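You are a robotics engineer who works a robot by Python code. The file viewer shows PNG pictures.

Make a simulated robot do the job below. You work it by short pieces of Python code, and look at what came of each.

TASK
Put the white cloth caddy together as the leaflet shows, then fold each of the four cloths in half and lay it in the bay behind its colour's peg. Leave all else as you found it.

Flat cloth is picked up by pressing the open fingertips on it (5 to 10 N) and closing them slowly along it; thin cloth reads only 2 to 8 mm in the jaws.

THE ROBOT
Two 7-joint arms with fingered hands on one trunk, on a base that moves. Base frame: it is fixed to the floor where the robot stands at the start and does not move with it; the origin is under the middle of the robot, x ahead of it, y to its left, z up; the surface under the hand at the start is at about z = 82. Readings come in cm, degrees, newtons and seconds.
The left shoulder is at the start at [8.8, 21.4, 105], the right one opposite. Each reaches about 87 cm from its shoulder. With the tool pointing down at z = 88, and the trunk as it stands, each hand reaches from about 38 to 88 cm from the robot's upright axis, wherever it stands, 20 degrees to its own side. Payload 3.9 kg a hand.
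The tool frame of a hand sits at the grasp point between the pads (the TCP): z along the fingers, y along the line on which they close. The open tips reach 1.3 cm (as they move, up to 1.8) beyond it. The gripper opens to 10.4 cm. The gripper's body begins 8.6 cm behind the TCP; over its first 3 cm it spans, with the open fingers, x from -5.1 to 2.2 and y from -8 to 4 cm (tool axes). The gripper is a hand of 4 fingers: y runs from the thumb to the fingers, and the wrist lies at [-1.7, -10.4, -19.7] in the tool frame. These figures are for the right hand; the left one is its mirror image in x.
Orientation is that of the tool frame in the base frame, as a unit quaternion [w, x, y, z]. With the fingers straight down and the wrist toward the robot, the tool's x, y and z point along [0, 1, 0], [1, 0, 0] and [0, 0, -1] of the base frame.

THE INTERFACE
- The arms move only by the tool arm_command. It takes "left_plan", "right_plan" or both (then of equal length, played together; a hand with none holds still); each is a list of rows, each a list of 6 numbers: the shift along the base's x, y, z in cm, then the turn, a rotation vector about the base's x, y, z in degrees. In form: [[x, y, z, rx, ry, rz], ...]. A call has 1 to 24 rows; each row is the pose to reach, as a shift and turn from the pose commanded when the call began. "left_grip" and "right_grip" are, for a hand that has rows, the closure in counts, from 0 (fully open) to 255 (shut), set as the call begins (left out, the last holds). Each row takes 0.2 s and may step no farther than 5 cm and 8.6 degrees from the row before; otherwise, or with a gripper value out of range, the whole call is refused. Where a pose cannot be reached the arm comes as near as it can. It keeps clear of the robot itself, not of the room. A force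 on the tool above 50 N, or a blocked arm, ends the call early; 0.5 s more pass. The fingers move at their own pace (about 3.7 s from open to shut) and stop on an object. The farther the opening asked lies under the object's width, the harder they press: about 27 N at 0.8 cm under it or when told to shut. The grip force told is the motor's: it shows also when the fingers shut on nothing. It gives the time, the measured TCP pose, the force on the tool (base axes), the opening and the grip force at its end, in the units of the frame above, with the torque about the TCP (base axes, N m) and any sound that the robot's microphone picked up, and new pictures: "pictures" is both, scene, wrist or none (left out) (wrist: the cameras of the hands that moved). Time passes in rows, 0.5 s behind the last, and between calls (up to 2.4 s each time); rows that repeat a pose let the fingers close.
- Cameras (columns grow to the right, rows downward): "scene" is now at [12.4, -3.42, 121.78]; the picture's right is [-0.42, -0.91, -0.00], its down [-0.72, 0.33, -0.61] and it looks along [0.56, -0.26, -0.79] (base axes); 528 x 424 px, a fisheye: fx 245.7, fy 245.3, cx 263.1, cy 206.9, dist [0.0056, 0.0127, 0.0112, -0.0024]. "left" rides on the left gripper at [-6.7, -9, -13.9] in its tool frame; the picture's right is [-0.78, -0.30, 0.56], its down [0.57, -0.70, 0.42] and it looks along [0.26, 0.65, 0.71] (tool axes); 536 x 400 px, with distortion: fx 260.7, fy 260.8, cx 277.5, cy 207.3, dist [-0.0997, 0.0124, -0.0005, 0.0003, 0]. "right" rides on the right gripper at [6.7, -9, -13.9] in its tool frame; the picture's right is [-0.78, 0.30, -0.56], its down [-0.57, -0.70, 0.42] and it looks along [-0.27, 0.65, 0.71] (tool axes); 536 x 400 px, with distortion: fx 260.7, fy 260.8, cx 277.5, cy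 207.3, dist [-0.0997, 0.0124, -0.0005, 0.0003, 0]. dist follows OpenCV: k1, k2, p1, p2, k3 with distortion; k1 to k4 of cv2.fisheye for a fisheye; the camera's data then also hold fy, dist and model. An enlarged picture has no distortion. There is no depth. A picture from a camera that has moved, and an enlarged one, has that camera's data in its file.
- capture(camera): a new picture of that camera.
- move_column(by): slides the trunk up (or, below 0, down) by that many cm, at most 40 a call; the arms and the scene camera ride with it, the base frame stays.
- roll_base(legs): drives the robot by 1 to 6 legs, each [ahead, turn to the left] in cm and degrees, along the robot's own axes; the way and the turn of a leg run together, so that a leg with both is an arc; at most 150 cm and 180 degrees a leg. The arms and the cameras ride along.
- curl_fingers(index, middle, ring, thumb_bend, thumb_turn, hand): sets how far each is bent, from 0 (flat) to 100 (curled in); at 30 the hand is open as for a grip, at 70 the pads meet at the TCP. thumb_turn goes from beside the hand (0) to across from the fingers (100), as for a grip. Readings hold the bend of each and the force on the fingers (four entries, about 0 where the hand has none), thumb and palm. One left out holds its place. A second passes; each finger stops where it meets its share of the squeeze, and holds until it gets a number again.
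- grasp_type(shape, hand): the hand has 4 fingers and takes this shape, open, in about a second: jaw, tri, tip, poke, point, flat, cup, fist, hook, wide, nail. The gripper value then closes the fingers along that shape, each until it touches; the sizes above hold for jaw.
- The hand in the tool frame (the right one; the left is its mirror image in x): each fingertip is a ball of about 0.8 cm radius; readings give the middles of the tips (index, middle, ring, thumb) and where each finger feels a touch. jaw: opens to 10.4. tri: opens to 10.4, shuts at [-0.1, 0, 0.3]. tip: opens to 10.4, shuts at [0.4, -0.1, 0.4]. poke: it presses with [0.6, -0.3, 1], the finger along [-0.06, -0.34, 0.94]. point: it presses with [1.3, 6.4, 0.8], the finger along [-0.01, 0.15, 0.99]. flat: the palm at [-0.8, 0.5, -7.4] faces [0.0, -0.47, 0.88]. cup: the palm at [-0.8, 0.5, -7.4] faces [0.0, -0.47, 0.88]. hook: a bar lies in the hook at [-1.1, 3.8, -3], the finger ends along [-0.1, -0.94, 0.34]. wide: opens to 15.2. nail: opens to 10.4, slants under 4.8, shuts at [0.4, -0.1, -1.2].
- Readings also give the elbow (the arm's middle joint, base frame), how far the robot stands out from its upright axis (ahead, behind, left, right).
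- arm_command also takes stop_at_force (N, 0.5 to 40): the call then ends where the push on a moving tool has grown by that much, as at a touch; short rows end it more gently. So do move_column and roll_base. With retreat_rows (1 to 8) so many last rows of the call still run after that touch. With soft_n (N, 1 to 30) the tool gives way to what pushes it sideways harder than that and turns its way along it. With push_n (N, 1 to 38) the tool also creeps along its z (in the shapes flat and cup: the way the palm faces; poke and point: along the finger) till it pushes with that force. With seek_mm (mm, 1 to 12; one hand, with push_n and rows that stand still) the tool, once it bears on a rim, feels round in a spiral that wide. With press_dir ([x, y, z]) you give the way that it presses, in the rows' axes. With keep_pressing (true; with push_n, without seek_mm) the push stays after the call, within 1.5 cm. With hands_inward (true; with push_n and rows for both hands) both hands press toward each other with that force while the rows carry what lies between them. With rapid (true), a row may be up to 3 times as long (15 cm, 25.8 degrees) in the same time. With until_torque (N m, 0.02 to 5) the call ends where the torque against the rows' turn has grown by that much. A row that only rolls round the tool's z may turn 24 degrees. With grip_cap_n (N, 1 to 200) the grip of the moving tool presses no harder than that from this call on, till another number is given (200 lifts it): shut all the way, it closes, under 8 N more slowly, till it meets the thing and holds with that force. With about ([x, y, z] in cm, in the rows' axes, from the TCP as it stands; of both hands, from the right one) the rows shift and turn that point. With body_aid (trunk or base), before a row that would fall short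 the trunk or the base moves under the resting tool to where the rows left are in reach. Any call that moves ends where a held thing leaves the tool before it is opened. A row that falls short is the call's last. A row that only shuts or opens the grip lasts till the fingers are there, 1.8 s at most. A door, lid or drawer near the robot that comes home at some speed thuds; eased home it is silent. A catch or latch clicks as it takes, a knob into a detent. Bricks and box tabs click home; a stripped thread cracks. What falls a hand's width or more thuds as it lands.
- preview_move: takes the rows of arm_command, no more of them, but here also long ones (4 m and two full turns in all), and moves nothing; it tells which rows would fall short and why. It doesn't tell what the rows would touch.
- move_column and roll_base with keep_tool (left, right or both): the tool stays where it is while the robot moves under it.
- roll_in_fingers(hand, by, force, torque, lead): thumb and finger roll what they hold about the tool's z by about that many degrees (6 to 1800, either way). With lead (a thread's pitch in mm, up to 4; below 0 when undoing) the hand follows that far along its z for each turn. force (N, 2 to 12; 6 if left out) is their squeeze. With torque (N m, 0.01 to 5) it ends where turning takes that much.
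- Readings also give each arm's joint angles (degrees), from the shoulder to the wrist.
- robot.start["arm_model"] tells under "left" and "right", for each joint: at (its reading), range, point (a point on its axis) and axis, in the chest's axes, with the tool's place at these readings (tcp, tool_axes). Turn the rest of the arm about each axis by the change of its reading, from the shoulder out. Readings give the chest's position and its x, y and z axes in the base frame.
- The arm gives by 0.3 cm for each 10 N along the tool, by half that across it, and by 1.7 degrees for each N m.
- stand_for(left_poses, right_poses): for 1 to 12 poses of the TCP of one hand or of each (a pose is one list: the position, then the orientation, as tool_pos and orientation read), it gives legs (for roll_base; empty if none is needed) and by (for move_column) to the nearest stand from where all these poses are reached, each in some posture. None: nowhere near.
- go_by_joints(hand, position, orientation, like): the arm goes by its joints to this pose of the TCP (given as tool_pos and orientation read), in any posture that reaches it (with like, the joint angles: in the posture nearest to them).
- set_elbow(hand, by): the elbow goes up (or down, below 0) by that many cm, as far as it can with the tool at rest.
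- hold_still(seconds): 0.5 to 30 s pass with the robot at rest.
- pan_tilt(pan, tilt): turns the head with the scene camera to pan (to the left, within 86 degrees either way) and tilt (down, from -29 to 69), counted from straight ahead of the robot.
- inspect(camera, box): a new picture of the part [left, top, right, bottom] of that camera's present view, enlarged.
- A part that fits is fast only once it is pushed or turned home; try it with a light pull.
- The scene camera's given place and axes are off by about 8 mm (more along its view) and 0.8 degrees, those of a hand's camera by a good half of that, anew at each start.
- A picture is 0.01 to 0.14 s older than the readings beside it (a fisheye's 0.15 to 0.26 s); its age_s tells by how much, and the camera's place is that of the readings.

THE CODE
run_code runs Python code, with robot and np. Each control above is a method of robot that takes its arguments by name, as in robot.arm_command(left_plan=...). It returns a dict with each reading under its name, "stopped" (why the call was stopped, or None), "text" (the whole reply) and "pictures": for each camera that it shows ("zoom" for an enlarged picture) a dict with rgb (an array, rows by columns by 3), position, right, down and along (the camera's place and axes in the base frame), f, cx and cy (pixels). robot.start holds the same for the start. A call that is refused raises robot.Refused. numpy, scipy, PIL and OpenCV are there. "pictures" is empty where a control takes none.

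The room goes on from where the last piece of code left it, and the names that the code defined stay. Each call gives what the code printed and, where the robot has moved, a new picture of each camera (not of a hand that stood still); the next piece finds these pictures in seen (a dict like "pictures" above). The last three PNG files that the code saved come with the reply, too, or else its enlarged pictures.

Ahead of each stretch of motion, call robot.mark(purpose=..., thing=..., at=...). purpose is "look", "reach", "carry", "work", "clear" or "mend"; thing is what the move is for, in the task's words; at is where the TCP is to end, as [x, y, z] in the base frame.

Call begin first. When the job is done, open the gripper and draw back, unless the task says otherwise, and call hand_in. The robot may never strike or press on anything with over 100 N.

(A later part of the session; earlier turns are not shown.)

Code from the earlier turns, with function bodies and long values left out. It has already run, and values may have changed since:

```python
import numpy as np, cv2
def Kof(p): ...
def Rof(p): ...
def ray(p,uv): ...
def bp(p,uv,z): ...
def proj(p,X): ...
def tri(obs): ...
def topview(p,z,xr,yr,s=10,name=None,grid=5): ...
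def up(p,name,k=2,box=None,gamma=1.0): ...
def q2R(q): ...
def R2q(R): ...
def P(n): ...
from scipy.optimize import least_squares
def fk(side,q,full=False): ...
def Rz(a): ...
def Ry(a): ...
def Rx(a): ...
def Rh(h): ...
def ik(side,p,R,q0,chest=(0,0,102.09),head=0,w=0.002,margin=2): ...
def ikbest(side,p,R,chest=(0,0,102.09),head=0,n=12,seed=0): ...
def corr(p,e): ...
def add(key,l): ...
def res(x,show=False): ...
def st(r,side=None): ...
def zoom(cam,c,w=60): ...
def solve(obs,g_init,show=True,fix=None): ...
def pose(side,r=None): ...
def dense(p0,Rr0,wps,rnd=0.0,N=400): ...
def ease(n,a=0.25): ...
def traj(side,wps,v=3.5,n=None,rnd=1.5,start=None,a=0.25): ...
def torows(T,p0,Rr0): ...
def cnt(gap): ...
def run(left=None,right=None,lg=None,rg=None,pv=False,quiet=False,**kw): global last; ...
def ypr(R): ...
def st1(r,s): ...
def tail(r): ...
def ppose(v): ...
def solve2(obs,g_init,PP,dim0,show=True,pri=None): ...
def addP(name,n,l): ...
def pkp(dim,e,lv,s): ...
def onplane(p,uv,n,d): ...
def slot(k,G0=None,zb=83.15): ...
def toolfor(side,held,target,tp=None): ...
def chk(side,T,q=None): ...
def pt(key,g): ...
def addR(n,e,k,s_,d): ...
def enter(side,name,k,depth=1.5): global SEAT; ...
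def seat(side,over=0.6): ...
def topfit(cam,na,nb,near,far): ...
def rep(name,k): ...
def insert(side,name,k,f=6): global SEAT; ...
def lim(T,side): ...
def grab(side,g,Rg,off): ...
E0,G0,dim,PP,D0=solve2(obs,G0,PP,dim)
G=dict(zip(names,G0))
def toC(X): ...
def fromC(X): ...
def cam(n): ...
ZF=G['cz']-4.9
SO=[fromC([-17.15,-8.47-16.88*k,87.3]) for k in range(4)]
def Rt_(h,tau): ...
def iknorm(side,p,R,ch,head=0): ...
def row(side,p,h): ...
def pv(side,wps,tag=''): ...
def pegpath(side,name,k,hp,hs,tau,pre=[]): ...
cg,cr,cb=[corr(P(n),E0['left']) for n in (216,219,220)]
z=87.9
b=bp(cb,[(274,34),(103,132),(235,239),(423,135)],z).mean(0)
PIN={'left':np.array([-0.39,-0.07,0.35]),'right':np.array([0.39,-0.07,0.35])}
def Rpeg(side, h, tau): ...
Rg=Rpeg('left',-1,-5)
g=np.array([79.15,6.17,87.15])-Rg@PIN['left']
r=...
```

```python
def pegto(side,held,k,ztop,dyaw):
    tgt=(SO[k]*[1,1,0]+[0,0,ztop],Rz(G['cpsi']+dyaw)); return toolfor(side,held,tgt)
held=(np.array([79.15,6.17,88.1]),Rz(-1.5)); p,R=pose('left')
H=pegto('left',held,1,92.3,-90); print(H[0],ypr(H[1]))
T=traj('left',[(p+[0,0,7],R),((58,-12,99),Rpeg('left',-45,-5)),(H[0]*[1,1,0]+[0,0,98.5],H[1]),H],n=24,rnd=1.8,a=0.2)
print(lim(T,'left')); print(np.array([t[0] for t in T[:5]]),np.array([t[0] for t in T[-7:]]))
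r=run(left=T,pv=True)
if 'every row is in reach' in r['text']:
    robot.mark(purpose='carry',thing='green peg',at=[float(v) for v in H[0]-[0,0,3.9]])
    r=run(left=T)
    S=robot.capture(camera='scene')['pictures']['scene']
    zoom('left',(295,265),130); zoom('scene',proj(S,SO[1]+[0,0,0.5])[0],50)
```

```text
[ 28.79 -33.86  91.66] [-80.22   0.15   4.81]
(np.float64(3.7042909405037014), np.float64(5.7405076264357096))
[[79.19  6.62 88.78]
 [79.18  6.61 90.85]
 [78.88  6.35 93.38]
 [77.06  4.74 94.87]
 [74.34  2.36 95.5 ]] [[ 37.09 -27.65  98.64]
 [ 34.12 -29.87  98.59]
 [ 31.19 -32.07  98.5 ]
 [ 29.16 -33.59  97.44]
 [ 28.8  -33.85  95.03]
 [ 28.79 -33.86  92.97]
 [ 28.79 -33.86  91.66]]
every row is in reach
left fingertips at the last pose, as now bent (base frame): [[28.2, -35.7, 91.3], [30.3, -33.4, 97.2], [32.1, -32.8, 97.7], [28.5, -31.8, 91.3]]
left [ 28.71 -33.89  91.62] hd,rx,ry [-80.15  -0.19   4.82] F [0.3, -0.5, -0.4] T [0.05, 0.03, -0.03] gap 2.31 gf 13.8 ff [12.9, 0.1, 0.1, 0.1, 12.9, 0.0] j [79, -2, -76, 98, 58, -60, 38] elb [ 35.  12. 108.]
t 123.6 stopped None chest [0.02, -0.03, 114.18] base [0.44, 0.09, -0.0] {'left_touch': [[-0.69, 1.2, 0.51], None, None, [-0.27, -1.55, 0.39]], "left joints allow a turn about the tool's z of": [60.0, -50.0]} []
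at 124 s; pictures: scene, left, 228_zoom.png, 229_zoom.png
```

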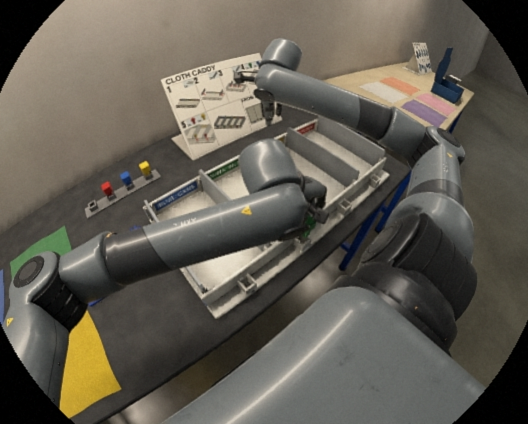

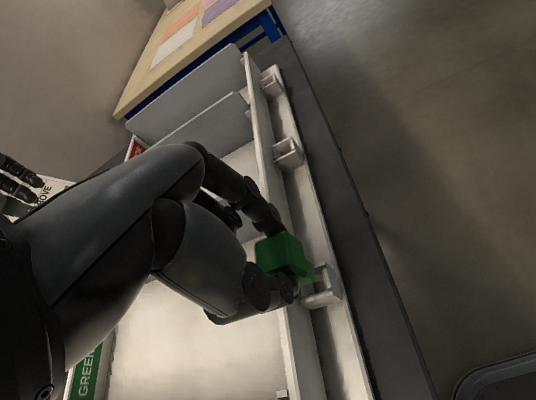

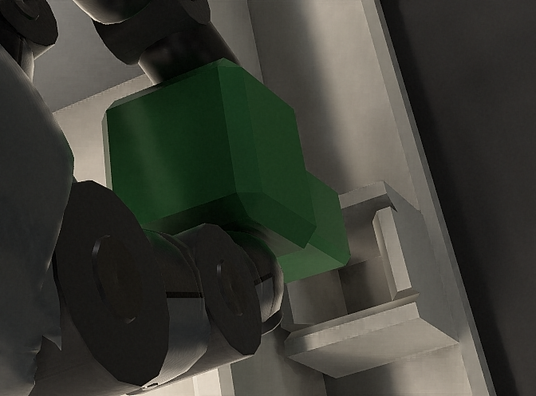

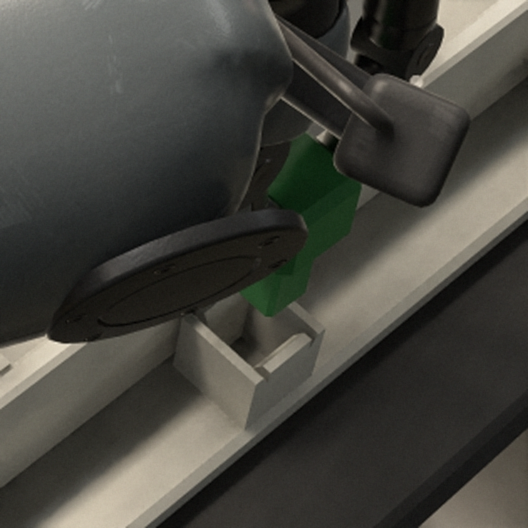

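```python
def sock(k,sx,sy,z):  # outer corners of socket k
    return fromC([-17.15+sx*1.46,-8.47-16.88*k+sy*1.44,z])
def shiftcam(c,pts):
    # move the camera so that known points project where they are seen
    A=np.zeros((3,3)); b=np.zeros(3)
    for X,uv in pts:
        d=ray(c,uv)[0]; M=np.eye(3)-np.outer(d,d); A+=M; b+=M@(X-c['position'])
    s_=np.linalg.solve(A+1e-3*np.eye(3)*len(pts),b); q=dict(c); q['position']=c['position']+s_
    print('shift',s_,'res',[np.round((proj(q,X)[0]-uv)/q['f']*np.linalg.norm(X-q['position']),2) for X,uv in pts]); return q
ZS=85.45
cl=shiftcam(corr(P(228),E0['left']),[(sock(1,-1,1,ZS),(420,315)),(sock(1,-1,1,ZF),(458,343)),(sock(1,1,1,ZS),(286,356)),(sock(1,-1,-1,ZS),(386,180))])
cs=shiftcam(corr(P(229),E0['scene']+D0[('scene',3)]),[(sock(1,-1,1,ZS),(257,384)),(sock(1,-1,1,ZF),(247,427)),(sock(1,-1,-1,ZS),(325,329))])
X,e=tri([(cl,(347,263)),(cs,(270,317))]); print(X-SO[1]*[1,1,0],e)
print('left view bottom edge',bp(cl,[(347,263),(286,283),(337,196)],X[2])-SO[1]*[1,1,0])
print('scene view',bp(cs,[(270,317),(243,296),(302,294)],X[2])-SO[1]*[1,1,0])
up(P(228),'a.png',2,gamma=0.6); up(P(229),'b.png',2,gamma=0.6)
```

```text
shift [-0.   -0.32 -0.5 ] res [array([0.01, 0.03]), array([ 0.  , -0.05]), array([0.02, 0.01]), array([-0.04,  0.01])]
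shift [-0.05  0.18  0.14] res [array([0.01, 0.01]), array([-0.03, -0.01]), array([ 0.02, -0.  ])]
[-0.92  0.81 87.65] [0.03, 0.03]
left view bottom edge [[-0.96  0.81 87.65]
 [ 0.3   0.78 87.65]
 [-1.09 -0.48 87.65]]
scene view [[-0.89  0.81 87.65]
 [ 0.08  0.86 87.65]
 [-0.97 -0.45 87.65]]
at 124 s; pictures: a.png, b.png
```

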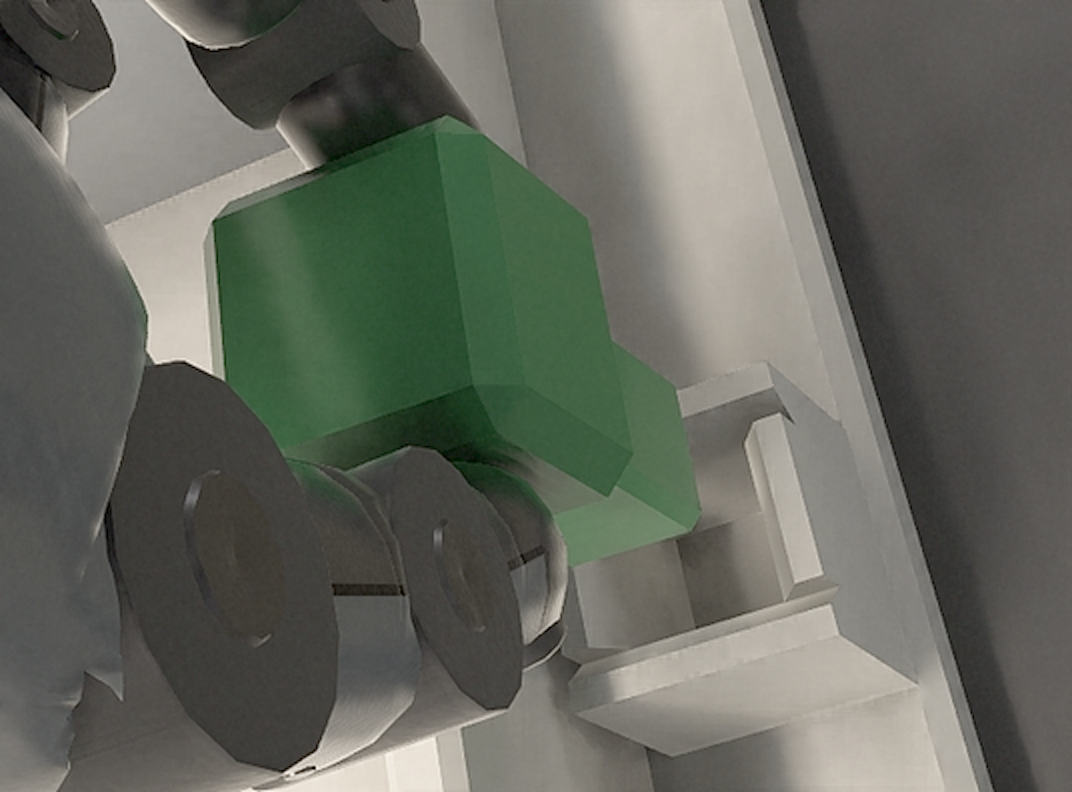

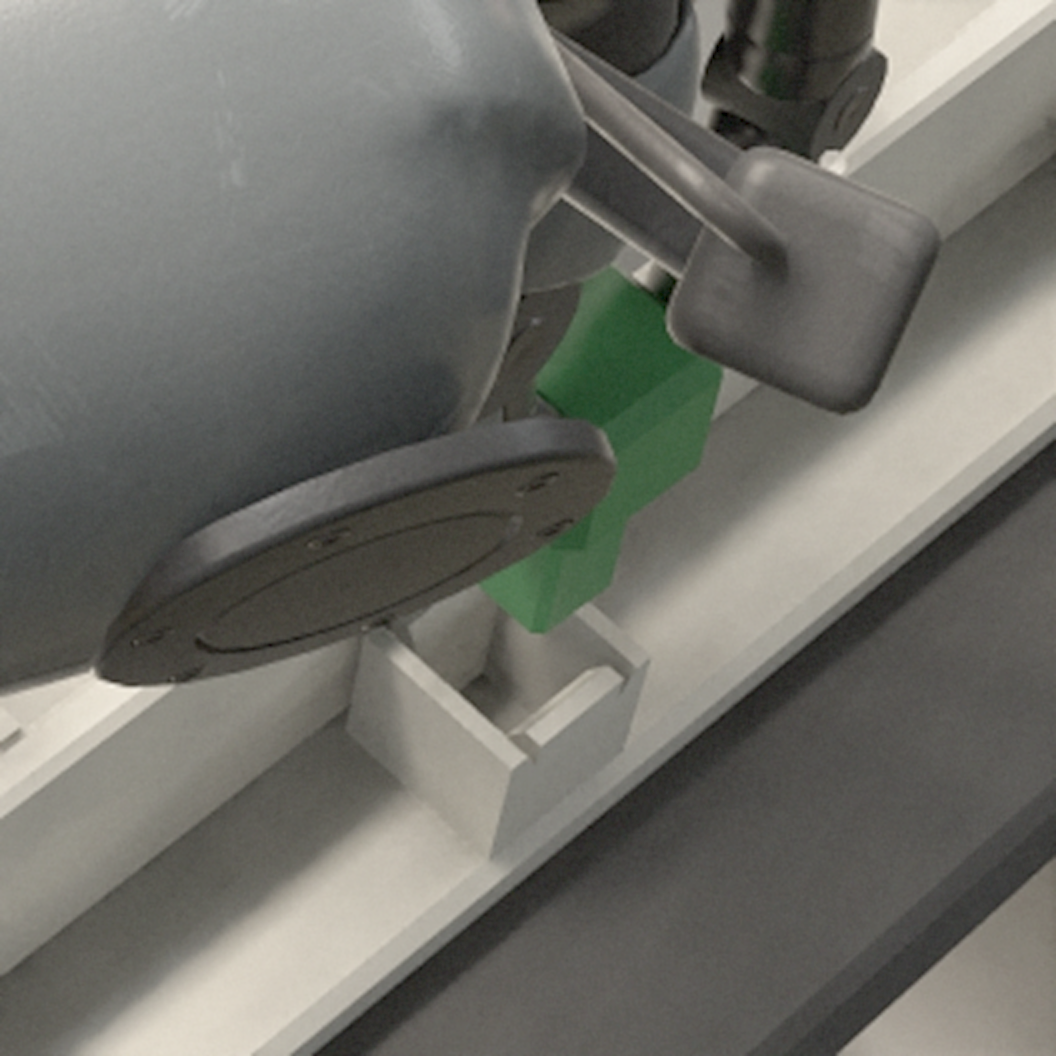

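```python
def pegpts(v,d):
    a,c,hh,b,cb,L=d
    return {'t--':(-(a-c),-(a-c),0),'t+-':(a-c,-(a-c),0),'t-+':(-(a-c),a-c,0),'t++':(a-c,a-c,0),
            'hx+':(-a,a-c,-hh),'hy+':(-(a-c),a,-hh),'hx-':(-a,-(a-c),-hh),'hy-':(-(a-c),-a,-hh),'sx+':(-b,b-cb,-L),'sy+':(-(b-cb),b,-L),'sx-':(-b,-(b-cb),-L),'sy-':(-(b-cb),-b,-L),
            'ux+':(-a,a-c,-c),'ux-':(-a,-(a-c),-c),'uy+':(-(a-c),a,-c),'uy-':(-(a-c),-a,-c)}
def pegfit(c,o,v0,d0,free=True,zs=0.15):
    def f(x):
        v=x[:6]; d=x[6:] if free else d0; t,R=ppose(v); K=pegpts(v,d)
        e=np.concatenate([(proj(c,t+R@np.array(K[k]))[0]-uv)/1.5 for k,uv in o.items()])
        return np.r_[e,(v[2]-v0[2])/zs,(v[3:5]-v0[3:5])/3,(x[6:]-d0)/np.array([.1,.05,.3,.1,.05,.6])]
    s=least_squares(f,np.r_[v0,d0]); print('fit',s.x,'res',np.abs(s.fun[:2*len(o)]).max()*1.5); return s.x[:6],(s.x[6:] if free else d0)
o={'t--':(220,66.5),'t+-':(106.5,111),'t-+':(236,192.5),'hx+':(316,226),'hy+':(304,248),'hx-':(293.5,108.5),'sx+':(350,257.5),'sy+':(345,265),'sx-':(337.5,192.5),'ux+':(264,193),'uy+':(247,217),'ux-':(244,68)}
v,PD=pegfit(cl,o,np.array([28.3,-33.8,91.75,0,0,-1.3]),np.array([1.4,.28,2.5,.8,.15,5.0]))
t,R=ppose(v); print('top off',t-SO[1]*[1,1,0],'tip off',t+R@[0,0,-PD[5]]-SO[1]*[1,1,0])
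```

```text
fit [ 28.57 -34.29  91.76   0.05   1.19  -3.01   1.44   0.31   2.25   0.81   0.13   5.36] res 1.7055937296154582
top off [ 0.23 -0.47 91.76] tip off [ 0.12 -0.46 86.4 ]
at 124 s; pictures: none, as the robot has not moved
```

```python
p,R=pose('left'); R2=Rz(1.5)@R; q=p+[-0.05,0.33,0]
robot.mark(purpose='work',thing='green peg',at=[float(v) for v in q-[0,0,3.7]])
r=run(left=traj('left',[(q-[0,0,0.5],R2),(q-[0,0,4.4],R2)],n=11,rnd=0.1,a=0.1),stop_at_force=5)
zoom('left',(295,265),130); zoom('scene',proj(S,SO[1]+[0,0,0.5])[0],50)
```

```text
left [ 28.67 -33.58  87.93] hd,rx,ry [-78.88  -0.35   4.8 ] F [0.7, -0.5, 0.9] T [0.0, 0.08, -0.05] gap 2.34 gf 13.5 ff [14.0, 0.1, 0.0, 0.0, 13.8, 0.0] j [78, -1, -81, 97, 54, -56, 41] elb [ 35.  12. 107.]
t 126.4 stopped stopped in row 11 (left hand): the force on the tool changed by as much as was asked; the commanded pose now lies on the row's line, as far along as the tool got chest [0.0, -0.01, 114.2] base [0.44, 0.09, -0.0] {'left_touch': [[-0.69, 1.17, 0.41], None, None, [-0.21, -1.49, 0.21]], "left joints allow a turn about the tool's z of": [60.0, -50.0], 'stopped in row 11 (left hand)': "the force on the tool changed by as much as was asked; the commanded pose now lies on the row's line, as far along as the tool got"} []
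at 126 s; pictures: scene, left, 232_zoom.png, 233_zoom.png
```

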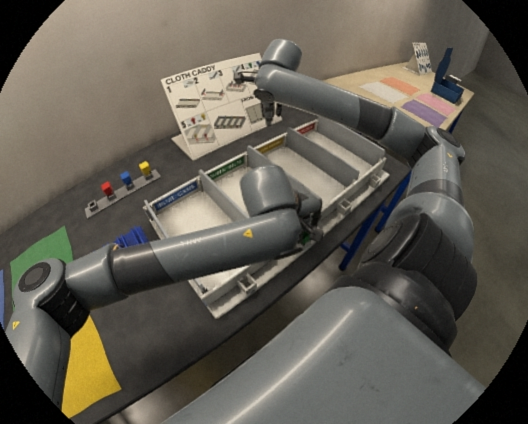

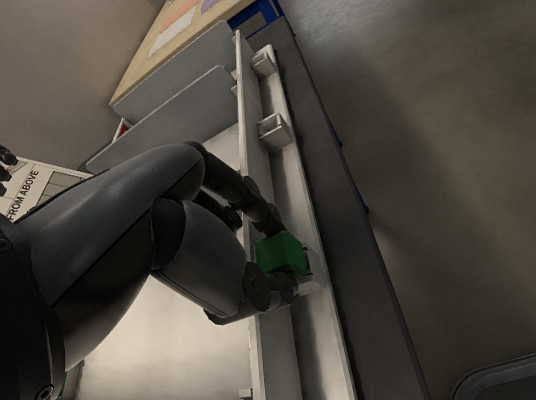

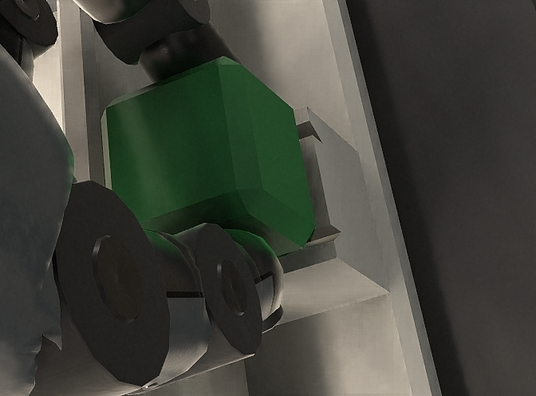

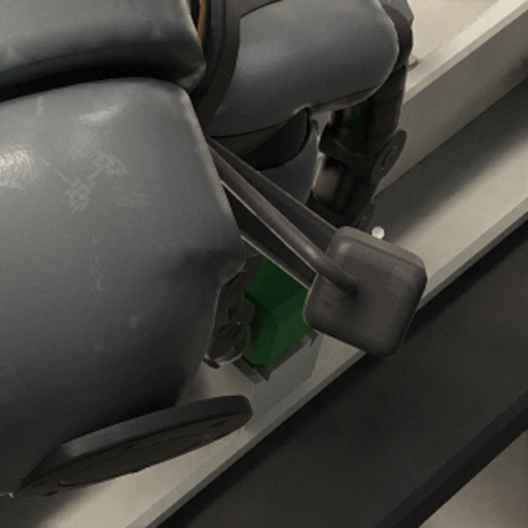

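```python
p,R=pose('left')
r=run(left=traj('left',[(p-[0,0,1.1],R)],n=4,a=0.1),stop_at_force=20)
p2,R2=pose('left')
r=run(left=traj('left',[(p2+[0,0,1.3],R2)],n=4,a=0.1)+[(p2+[0,0,1.3],R2)]*2)
zoom('left',(295,265),130);
```

```text
left [ 28.62 -33.6   87.71] hd,rx,ry [-78.98  -0.71   5.  ] F [0.1, -0.3, 17.7] T [0.01, 0.13, 0.0] gap 2.48 gf 13.7 ff [15.9, 0.1, 0.0, 0.0, 15.5, 0.1] j [77, -1, -81, 97, 54, -56, 41] elb [ 35.  12. 107.]
t 127.7 stopped None chest [-0.1, 0.12, 114.21] base [0.44, 0.09, -0.0] {'left_touch': [[-0.66, 1.2, 0.32], None, None, [-0.05, -1.48, 0.19]], "left joints allow a turn about the tool's z of": [60.0, -50.0]} []
left [ 28.68 -33.59  88.03] hd,rx,ry [-78.88  -0.36   4.92] F [-0.3, -2.1, -1.1] T [-0.02, 0.05, -0.01] gap 2.44 gf 13.7 ff [13.5, 0.0, 0.1, 0.0, 11.7, 0.0] j [78, -1, -81, 97, 54, -56, 41] elb [ 35.  12. 107.]
t 129.1 stopped None chest [0.01, -0.05, 114.21] base [0.44, 0.09, -0.0] {'left_mean force': [-0.24, -2.07, -1.16], 'left_touch': [[-0.72, 1.23, 0.36], None, None, [0.01, -1.5, 0.2]], 'right_mean force': [-0.12, -0.01, 0.16], "left joints allow a turn about the tool's z of": [60.0, -50.0]} []
at 129 s; pictures: scene, 237_zoom.png
```

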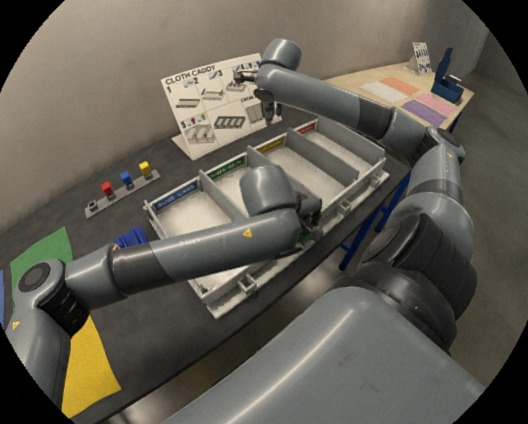

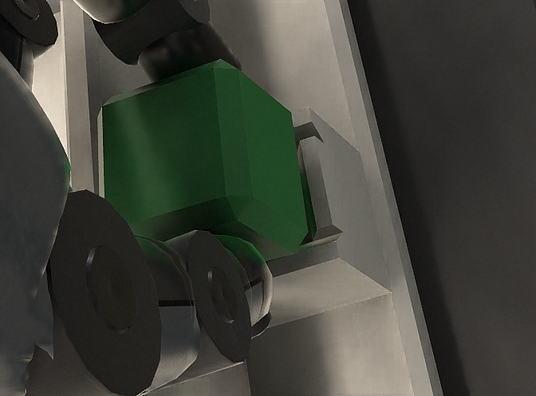

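```python
p,R=pose('left')
r=run(left=traj('left',[(p-[0,0,0.4],R)],n=2,a=0.1))
p,R=pose('left')
Rg=Rpeg('left',-1,-19); btop=np.array([78.8,-7.9,88.1]); hov=btop+[0,0,1.8]-Rg@PIN['left']
T=[(p,R)]*2+traj('left',[(p+[0,0,10],R),((55,-20,98),Rpeg('left',-42,-12)),(hov+[-1,0,5],Rg),(hov,Rg)],n=22,rnd=1.8,a=0.2)
print(lim(T,'left'))
r=run(left=T,pv=True)
if 'every row is in reach' in r['text']:
    robot.mark(purpose='reach',thing='blue peg',at=[float(v) for v in hov-[0,0,2.75]])
    r=run(left=T,lg=cnt(4.6))
    L=robot.capture(camera='left')['pictures']['left']
    zoom('left',proj(L,btop)[0],100); zoom('left',proj(L,btop+[0,-7,0])[0],100); zoom('scene',proj(S,SO[1]+[0,0,0])[0],40)
```

```text
left [ 28.7  -33.54  87.87] hd,rx,ry [-78.87  -0.48   4.91] F [0.1, -1.9, 1.9] T [-0.02, 0.05, -0.01] gap 2.34 gf 14.4 ff [14.5, 0.0, 0.0, 0.1, 13.0, 0.0] j [78, -1, -81, 97, 54, -56, 41] elb [ 35.  12. 107.]
t 130.0 stopped None chest [0.0, -0.02, 114.22] base [0.44, 0.09, -0.0] {'left_touch': [[-0.66, 1.26, 0.4], None, None, [-0.15, -1.52, 0.28]], "left joints allow a turn about the tool's z of": [60.0, -50.0]} []
(np.float64(3.6308267040500026), np.float64(5.843949396864291))
every row is in reach
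left fingertips at the last pose, as now bent (base frame): [[80.6, -8.1, 89.7], [78.5, -4.6, 94.9], [78.0, -2.6, 95.1], [76.7, -7.8, 89.8]]
left [78.83 -7.42 89.92] hd,rx,ry [  8.71 -19.17   0.67] F [0.8, -0.6, -0.3] T [0.05, 0.08, -0.01] gap 4.62 gf 0.0 ff [0.1, 0.1, 0.0, 0.0, 0.0, 0.0] j [82, 4, -64, 29, 57, -51, 62] elb [ 36.  14. 111.]
t 136.3 stopped None chest [0.03, -0.03, 114.29] base [0.44, 0.09, -0.0] {"left joints allow a turn about the tool's z of": [30.0, 0.0]} []
at 136 s; pictures: scene, left, 243_zoom.png, 244_zoom.png, 245_zoom.png
```

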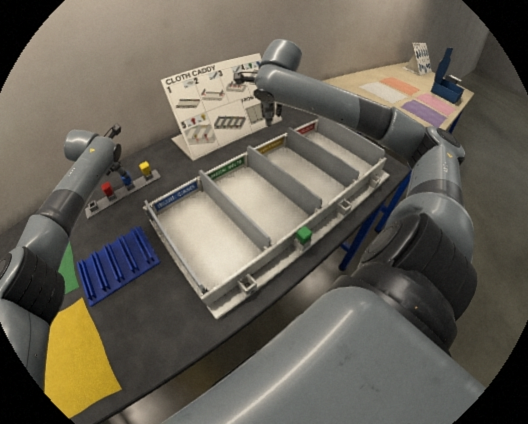

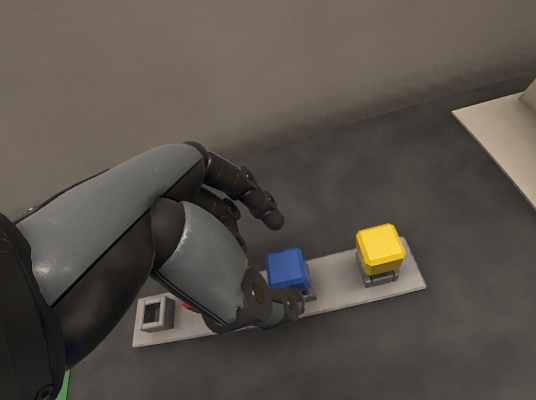

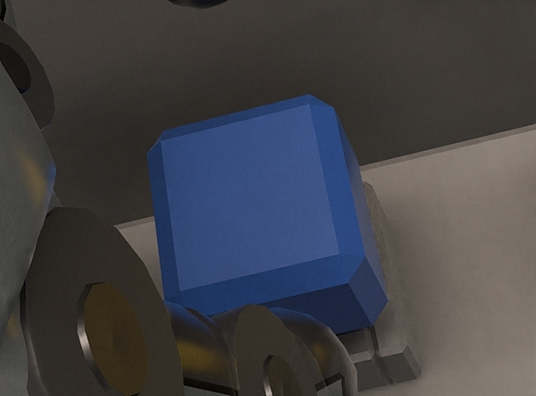

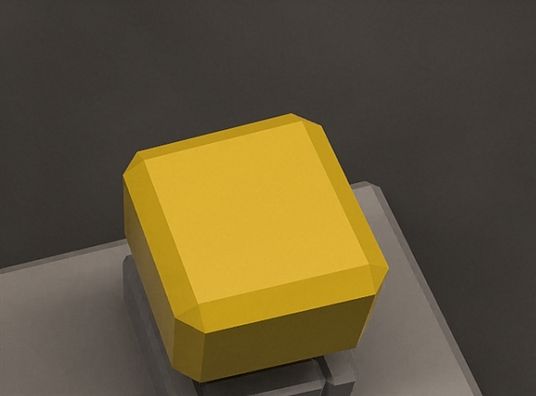

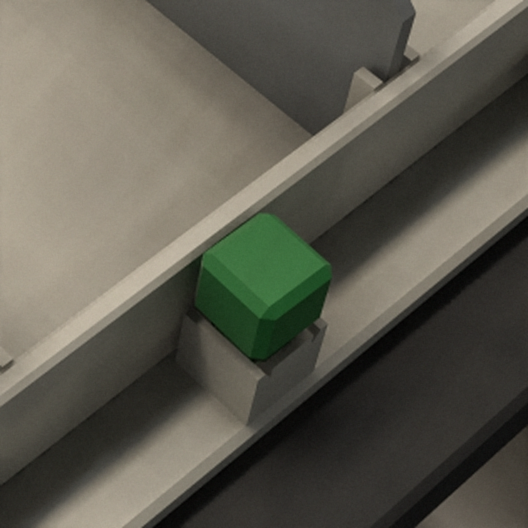

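```python
def pegtop(c,uv,size=2.245):
    z=88.0
    for i in range(4):
        b=bp(c,uv,z); s_=np.mean([np.linalg.norm(b[i]-b[(i+1)%4]) for i in range(4)]); h=c['position'][2]-z; z=c['position'][2]-h*size/s_
    e=b-b.mean(0); ang=np.degrees(np.angle(np.sum(-(e[:,0]+1j*e[:,1])**4))/4)
    return b.mean(0),ang
b,ab=pegtop(corr(P(243),E0['left']),[(310,104),(161,141),(179,290),(340,254)]); y,ay=pegtop(corr(P(244),E0['left']),[(303,121),(144,159),(198,304),(368,265)])
print(b,ab,y,ay,np.linalg.norm(b-y))
if abs(b[2]-88.1)<0.6:
    Rg=Rpeg('left',-1,-19); g=b-[0,0,0.95]-Rg@PIN['left']; print(g)
    r=run(left=traj('left',[(g+[0,0,2],Rg),(g,Rg)],n=6,rnd=0.3),stop_at_force=5)
    if not r['stopped']:
        r=run(left=[pose('left')]*6,lg=255,grip_cap_n=14); print(r['left_fingertips'])
    zoom('left',(295,265),130);
```

```text
[78.83 -7.73 88.09] -2.196944452645427 [ 78.58 -14.81  88.07] -2.457687691005035 7.080949181984236
[78.84 -7.24 87.34]
left [78.8  -7.27 87.31] hd,rx,ry [  8.62 -18.71   0.3 ] F [0.5, -0.1, -0.4] T [-0.01, 0.04, -0.02] gap 4.62 gf 0.1 ff [0.1, 0.1, 0.0, 0.1, 0.0, 0.1] j [82, -1, -66, 21, 60, -46, 59] elb [ 36.  12. 110.]
t 137.8 stopped None chest [0.03, -0.03, 114.29] base [0.44, 0.09, -0.0] {"left joints allow a turn about the tool's z of": [30.0, 0.0]} []
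left [78.81 -7.25 87.33] hd,rx,ry [  8.71 -18.8    0.2 ] F [0.3, -0.1, -0.4] T [-0.03, 0.07, -0.03] gap 2.44 gf 13.9 ff [12.5, 0.1, 0.1, 0.1, 12.8, 0.0] j [82, 0, -66, 21, 60, -46, 59] elb [ 36.  12. 110.]
t 140.4 stopped None chest [0.02, -0.03, 114.29] base [0.44, 0.09, -0.0] {'left_mean force': [0.4, -0.14, -0.31], 'left_touch': [[-0.77, 1.23, 0.38], None, None, [0.05, -1.54, 0.2]], 'right_mean force': [-0.1, -0.03, -0.02], "left joints allow a turn about the tool's z of": [30.0, 0.0]} []
[[-0.78, 1.66, 0.4], [1.05, -0.31, -5.62], [3.07, -0.48, -6.38], [0.08, -2.13, 0.13]]
at 140 s; pictures: scene, left, 249_zoom.png
```

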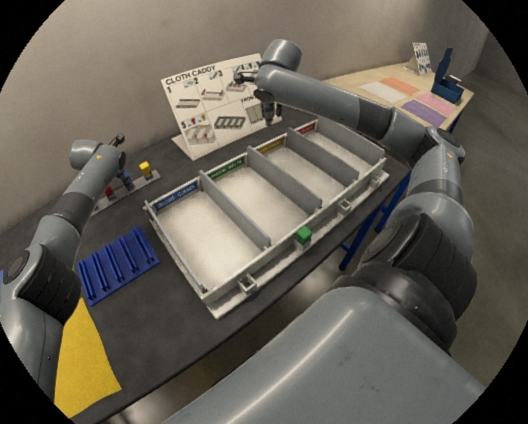

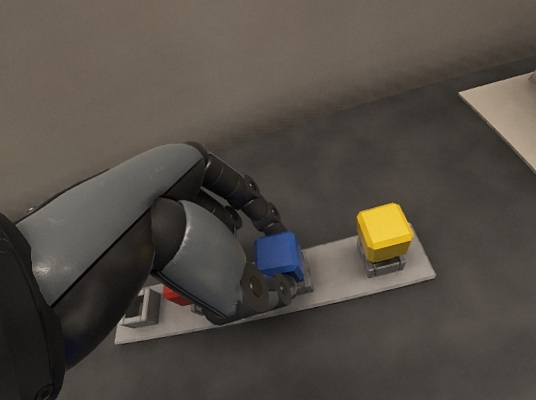

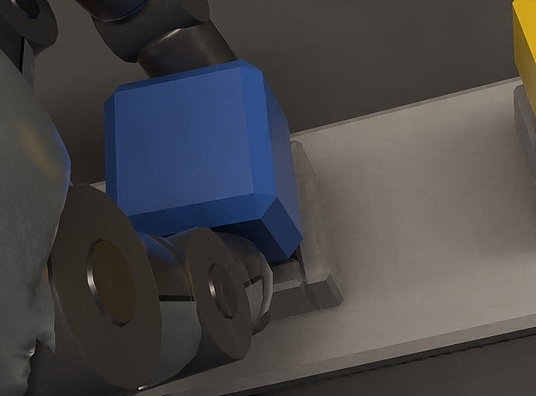

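```python
held=(b,Rz(-2.0)); p,R=pose('left')
H=pegto('left',held,0,92.3,-90); H=(H[0]+[-0.05,0.2,0],H[1]); print(H[0],ypr(H[1]))
T=traj('left',[(p+[0,0,8],R),((56,-8,99),Rpeg('left',-45,-19)),(H[0]*[1,1,0]+[0,0,98.5],H[1]),H],n=22,rnd=1.8,a=0.2)
print(lim(T,'left'))
r=run(left=T,pv=True)
if 'every row is in reach' in r['text']:
    robot.mark(purpose='carry',thing='blue peg',at=[float(v) for v in H[0]-[0,0,3.7]])
    r=run(left=T)
    S=robot.capture(camera='scene')['pictures']['scene']
    z1=zoom('left',(295,265),130); z2=zoom('scene',proj(S,SO[0]+[0,0,0.5])[0],50); up(z1,'a.png',2,gamma=0.7)
```

```text
[ 29.14 -16.72  91.54] [-80.55  -0.04  18.8 ]
(np.float64(3.5215273464360783), np.float64(6.05702703587002))
every row is in reach
left fingertips at the last pose, as now bent (base frame): [[28.6, -18.5, 91.3], [31.9, -16.3, 96.5], [33.9, -15.7, 96.6], [28.8, -14.6, 91.4]]
left [ 29.14 -16.75  91.56] hd,rx,ry [-80.52   0.06  18.71] F [0.7, -0.7, -0.5] T [0.07, 0.09, -0.09] gap 2.48 gf 14.4 ff [13.2, 0.1, 0.0, 0.0, 13.2, 0.1] j [65, 30, -69, 127, 72, -61, 31] elb [ 35.  29. 106.]
t 145.3 stopped None chest [0.03, -0.03, 114.28] base [0.44, 0.09, -0.0] {'left_touch': [[-0.68, 1.13, 0.38], None, None, [-0.16, -1.5, 0.25]], "left joints allow a turn about the tool's z of": [190.0, -140.0]} []
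at 145 s; pictures: scene, left, a.png
```

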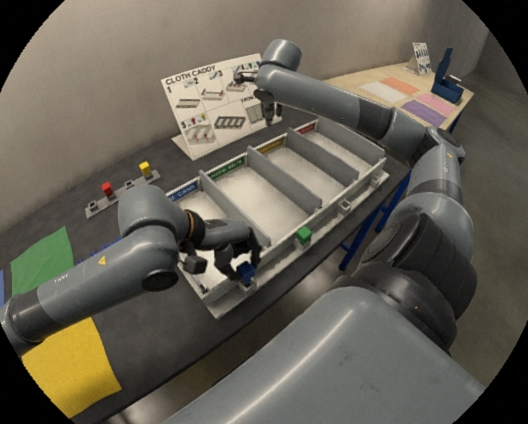

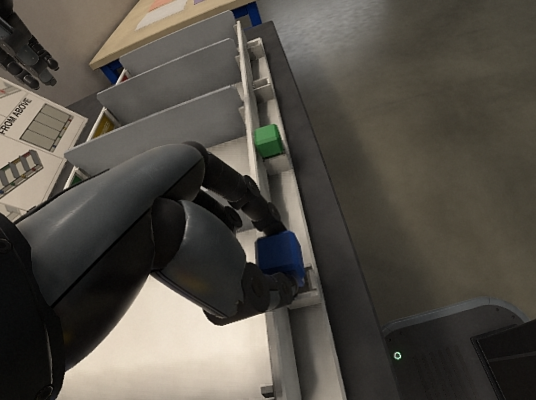

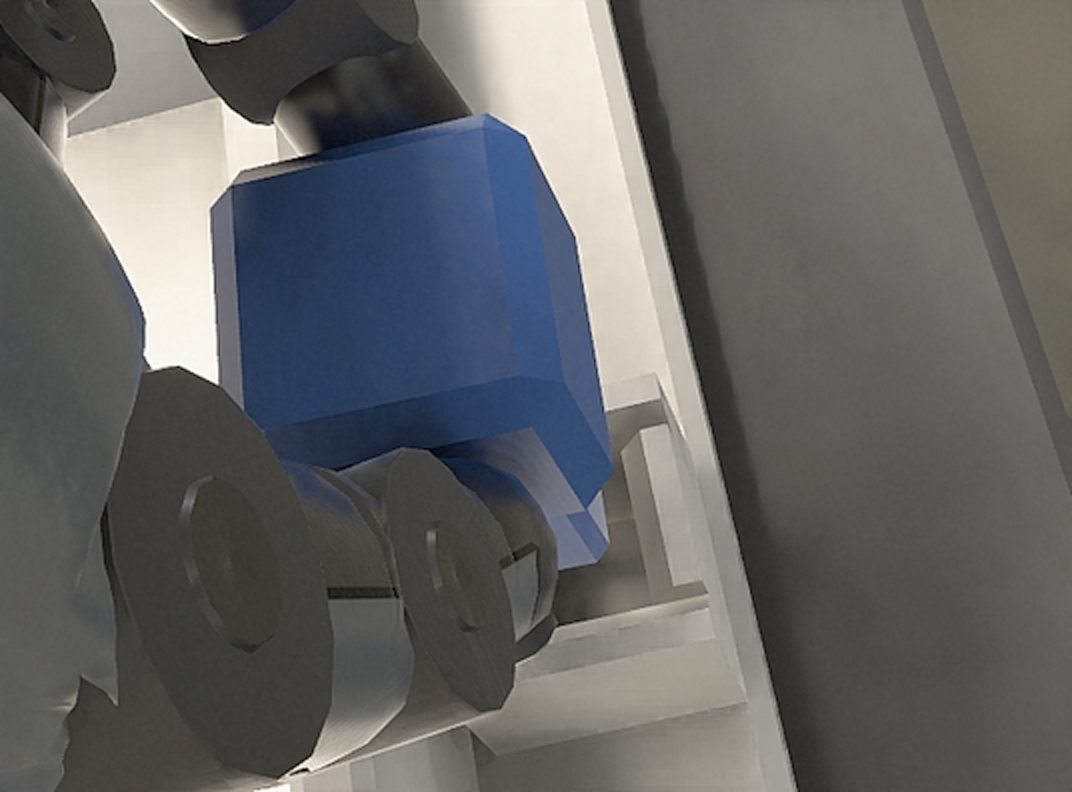

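```python
up(z2,'b.png',2,gamma=0.7)
def half(d): return {k:(v[0]/2-.25,v[1]/2-.25) for k,v in d.items()}
c0=corr(z1,E0['left'])
o=half({'t--':(484,130),'t+-':(232,186),'t-+':(517,377),'hx+':(613,470),'hy+':(585,510),'hx-':(576,235),'sx+':(609,540),'sy+':(597,562),'ux+':(563,383),'uy+':(532,428),'ux-':(527,138)})
v,_=pegfit(c0,o,np.array([28.7,-16.8,92.3,0,0,-1.3]),PD,free=False)
t,R=ppose(v); tip=t+R@[0,0,-PD[5]]
for dz in (0,0.5):
    s_=(bp(c0,(714/2,637/2),ZS+dz)-(sock(0,-1,1,ZS)-SO[0]*[1,1,0])+bp(c0,(657/2,373/2),ZS+dz)-(sock(0,-1,-1,ZS)-SO[0]*[1,1,0]))/2
    print(dz,'socket',s_,'top',t-s_,'tip',tip-s_)
```

```text
fit [ 28.84 -16.9   92.27   0.48   1.07  -3.74   1.44   0.31   2.25   0.81   0.13   5.36] res 1.803454765522872
0 socket [ 28.69 -16.92   0.  ] top [ 0.14  0.02 92.27] tip [ 0.05  0.07 86.91]
0.5 socket [ 28.66 -16.74   0.5 ] top [ 0.18 -0.16 91.77] tip [ 0.08 -0.11 86.41]
at 145 s; pictures: b.png
```

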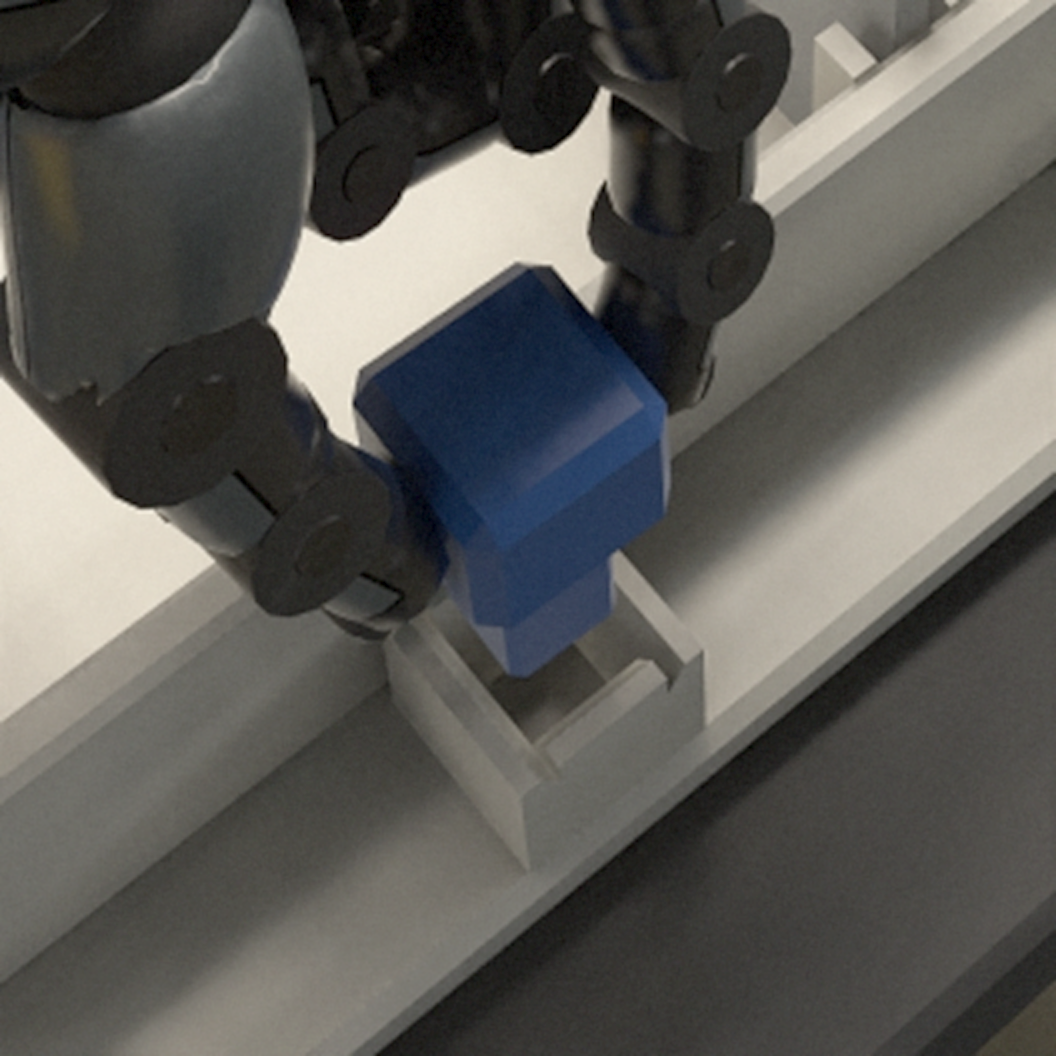

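```python
p,R=pose('left'); R2=Rz(2.3)@Ry(-0.8)@R; q=p+[-0.12,0,0]
robot.mark(purpose='work',thing='blue peg',at=[float(v) for v in q-[0,0,3.7]])
r=run(left=traj('left',[(q-[0,0,0.5],R2),(q-[0,0,4.4],R2)],n=11,rnd=0.1,a=0.1),stop_at_force=7)
print(p[2]-pose('left')[0][2])
zoom('left',(295,265),130); zoom('scene',proj(S,SO[0]+[0,0,0.5])[0],50)
```

```text
left [ 29.06 -16.76  87.74] hd,rx,ry [-78.17  -0.6   18.1 ] F [1.3, -0.7, 1.3] T [0.02, 0.13, -0.09] gap 2.48 gf 14.3 ff [13.8, 0.0, 0.0, 0.0, 13.8, 0.1] j [61, 30, -74, 126, 65, -59, 33] elb [ 34.  29. 104.]
t 148.2 stopped stopped in row 11 (left hand): the force on the tool changed by as much as was asked; the commanded pose now lies on the row's line, as far along as the tool got chest [0.01, 0.01, 114.28] base [0.44, 0.09, -0.0] {'left_touch': [[-0.75, 1.18, 0.42], None, None, [-0.19, -1.48, 0.17]], "left joints allow a turn about the tool's z of": [200.0, -130.0], 'stopped in row 11 (left hand)': "the force on the tool changed by as much as was asked; the commanded pose now lies on the row's line, as far along as the tool got"} []
3.8200000000000074
at 148 s; pictures: scene, left, 258_zoom.png, 259_zoom.png
```

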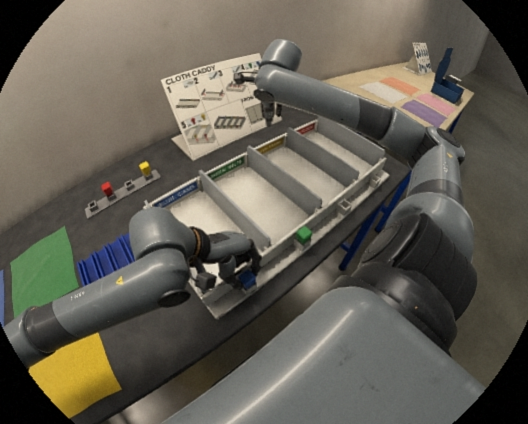

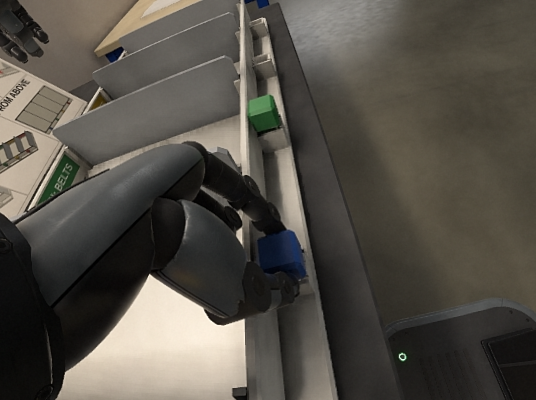

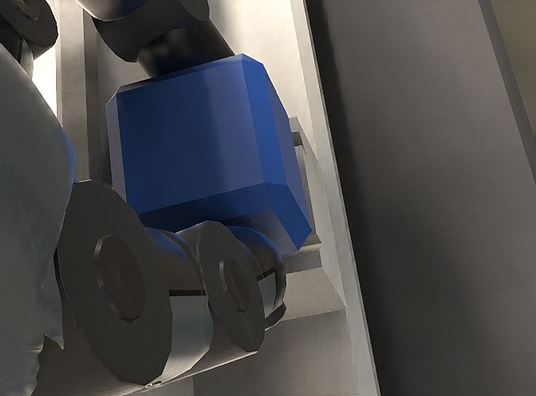

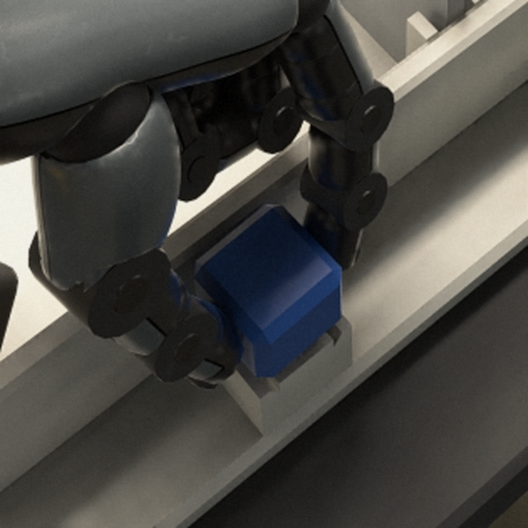

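```python
robot.mark(purpose='reach',thing='yellow peg',at=[78.8,-15.6,87.3])
r=robot.grasp_type(shape='tip',hand='right'); last=r
p,R=pose('left')
TL=[(p,R)]*2+traj('left',[(p+[0,0,11],R),((40,0,102),Rpeg('left',-75,-8)),((48,24,102),Rh(-45))],n=16,rnd=2,a=0.2)
Rg=Rpeg('right',-1.5,0); ytop=np.array([78.85,-15.3,87.9]); hov=ytop+[0,0,1.9]-Rg@PIN['right']
TR=[pose('right')]*3+traj('right',[((63,-24,100),Rh(-20)),(hov+[-1,0,6],Rg),(hov,Rg)],n=19,rnd=2.5,a=0.25)
print(lim(TL,'left'),lim(TR,'right')); print([round(float(np.linalg.norm(TL[min(i,17)][0]-TR[i][0]))) for i in range(22)])
r=run(left=TL,right=TR,pv=True)
if 'every row is in reach' in r['text']:
    r=run(left=TL,right=TR,lg=cnt(5.0),rg=cnt(4.6)); print(r['right_fingertips'])
    L=robot.capture(camera='right')['pictures']['right']
    z1=zoom('right',proj(L,ytop)[0],100); z2=zoom('right',proj(L,ytop+[0,14,0])[0],100); zoom('scene',proj(S,SO[0]+[0,0,0])[0],40)
```

```text
(np.float64(3.9852229222351525), np.float64(3.347120386215245)) (np.float64(2.9669227117152253), np.float64(2.374006988454043))
[43, 43, 43, 42, 40, 39, 38, 38, 37, 37, 37, 37, 39, 41, 44, 46, 48, 50, 50, 51, 51, 52]
every row is in reach
left fingertips at the last pose, as now bent (base frame): [[48.6, 22.3, 101.5], [48.6, 24.9, 107.6], [49.8, 26.4, 108.4], [46.4, 25.5, 101.7]]
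right fingertips at the last pose, as now bent (base frame): [[84.7, -15.7, 89.9], [78.3, -16.7, 94.6], [77.5, -18.5, 95.2], [73.1, -14.5, 90.1]]
left [ 48.01  24.07 101.91] hd,rx,ry [-44.97   0.09  -0.21] F [0.0, -0.4, 0.0] T [0.06, 0.0, 0.01] gap 5.02 gf 0.0 ff [0.1, 0.0, 0.1, 0.1, 0.1, 0.0] j [30, 107, -21, 133, 110, -48, -2] elb [ 11.  50. 124.]
right [ 78.87 -15.66  90.15] hd,rx,ry [-12.02  -0.07   0.09] F [-0.1, 0.1, -0.1] T [0.0, -0.01, 0.01] gap 4.52 gf 0.1 ff [0.1, 0.1, 0.0, 0.0, 0.0, 0.1] j [67, 30, -54, 58, 39, -67, 54] elb [ 36. -29. 107.]
t 155.0 stopped None chest [0.03, 0.0, 114.3] base [0.44, 0.09, -0.0] {"left joints allow a turn about the tool's z of": [190.0, -40.0], "right joints allow a turn about the tool's z of": [40.0, -50.0]} []
[[0.95, 2.94, 0.36], [-1.05, -0.37, -4.62], [-3.03, -0.66, -5.27], [0.03, -3.19, 0.29]]
at 155 s; pictures: scene, right, left, 265_zoom.png, 266_zoom.png, 267_zoom.png
```

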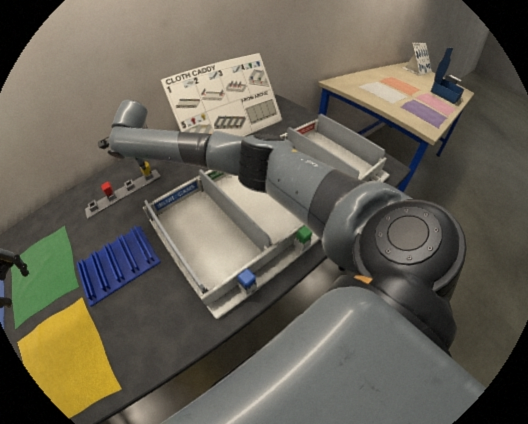

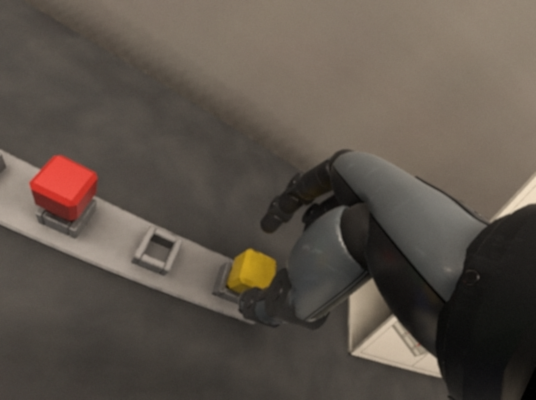

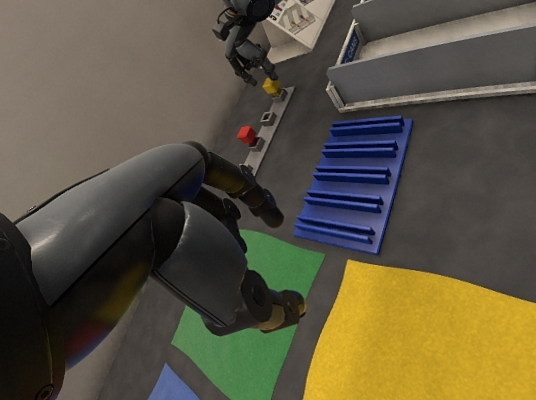

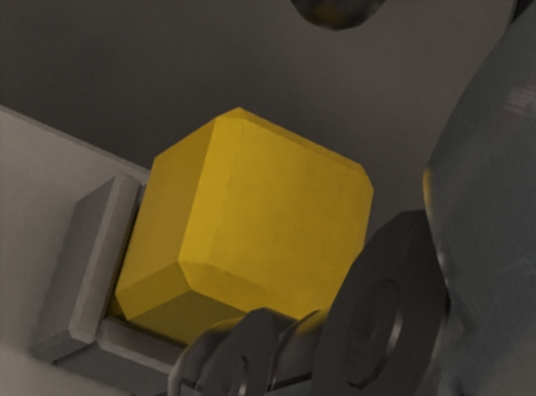

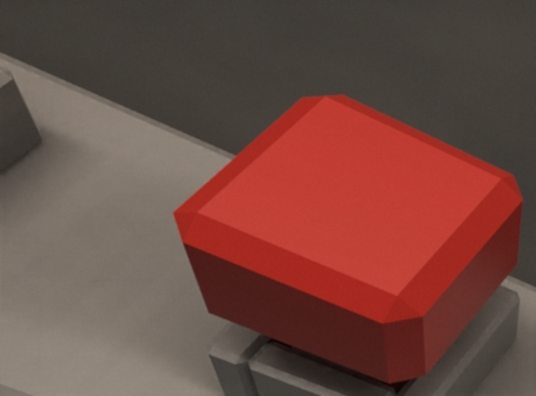

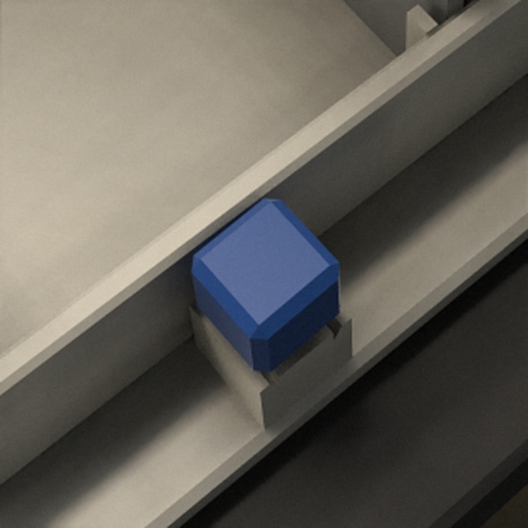

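```python
cy_,cr=corr(z1,E0['right']),corr(z2,E0['right'])
print('red by size',pegtop(cr,[(327,96),(503,177),(397,295),(197,213)]))
for z in (87.3,87.6,87.9):
    yy=bp(cy_,[(244,118),(364,174),(205,264)],z); rr=bp(cr,[(327,96),(503,177),(397,295),(197,213)],z); yc=(yy[1]+yy[2])/2
    print(z,yc,rr.mean(0),np.linalg.norm(yc-rr.mean(0)),np.linalg.norm(yy[1]-yy[2])/2**.5)
z3=zoom('left',(260,75),70)
```

```text
red by size (array([79.34, -1.71, 87.7 ]), np.float64(-2.3596162392400495))
87.3 [ 78.9  -16.01  87.3 ] [79.54 -1.58 87.3 ] 14.446149904888097 2.2812781345884408
87.6 [ 78.76 -15.86  87.6 ] [79.39 -1.68 87.6 ] 14.191820672708822 2.241115480858751
87.9 [ 78.63 -15.7   87.9 ] [79.24 -1.78 87.9 ] 13.937491440529536 2.200952827129054
at 155 s; pictures: 269_zoom.png
```

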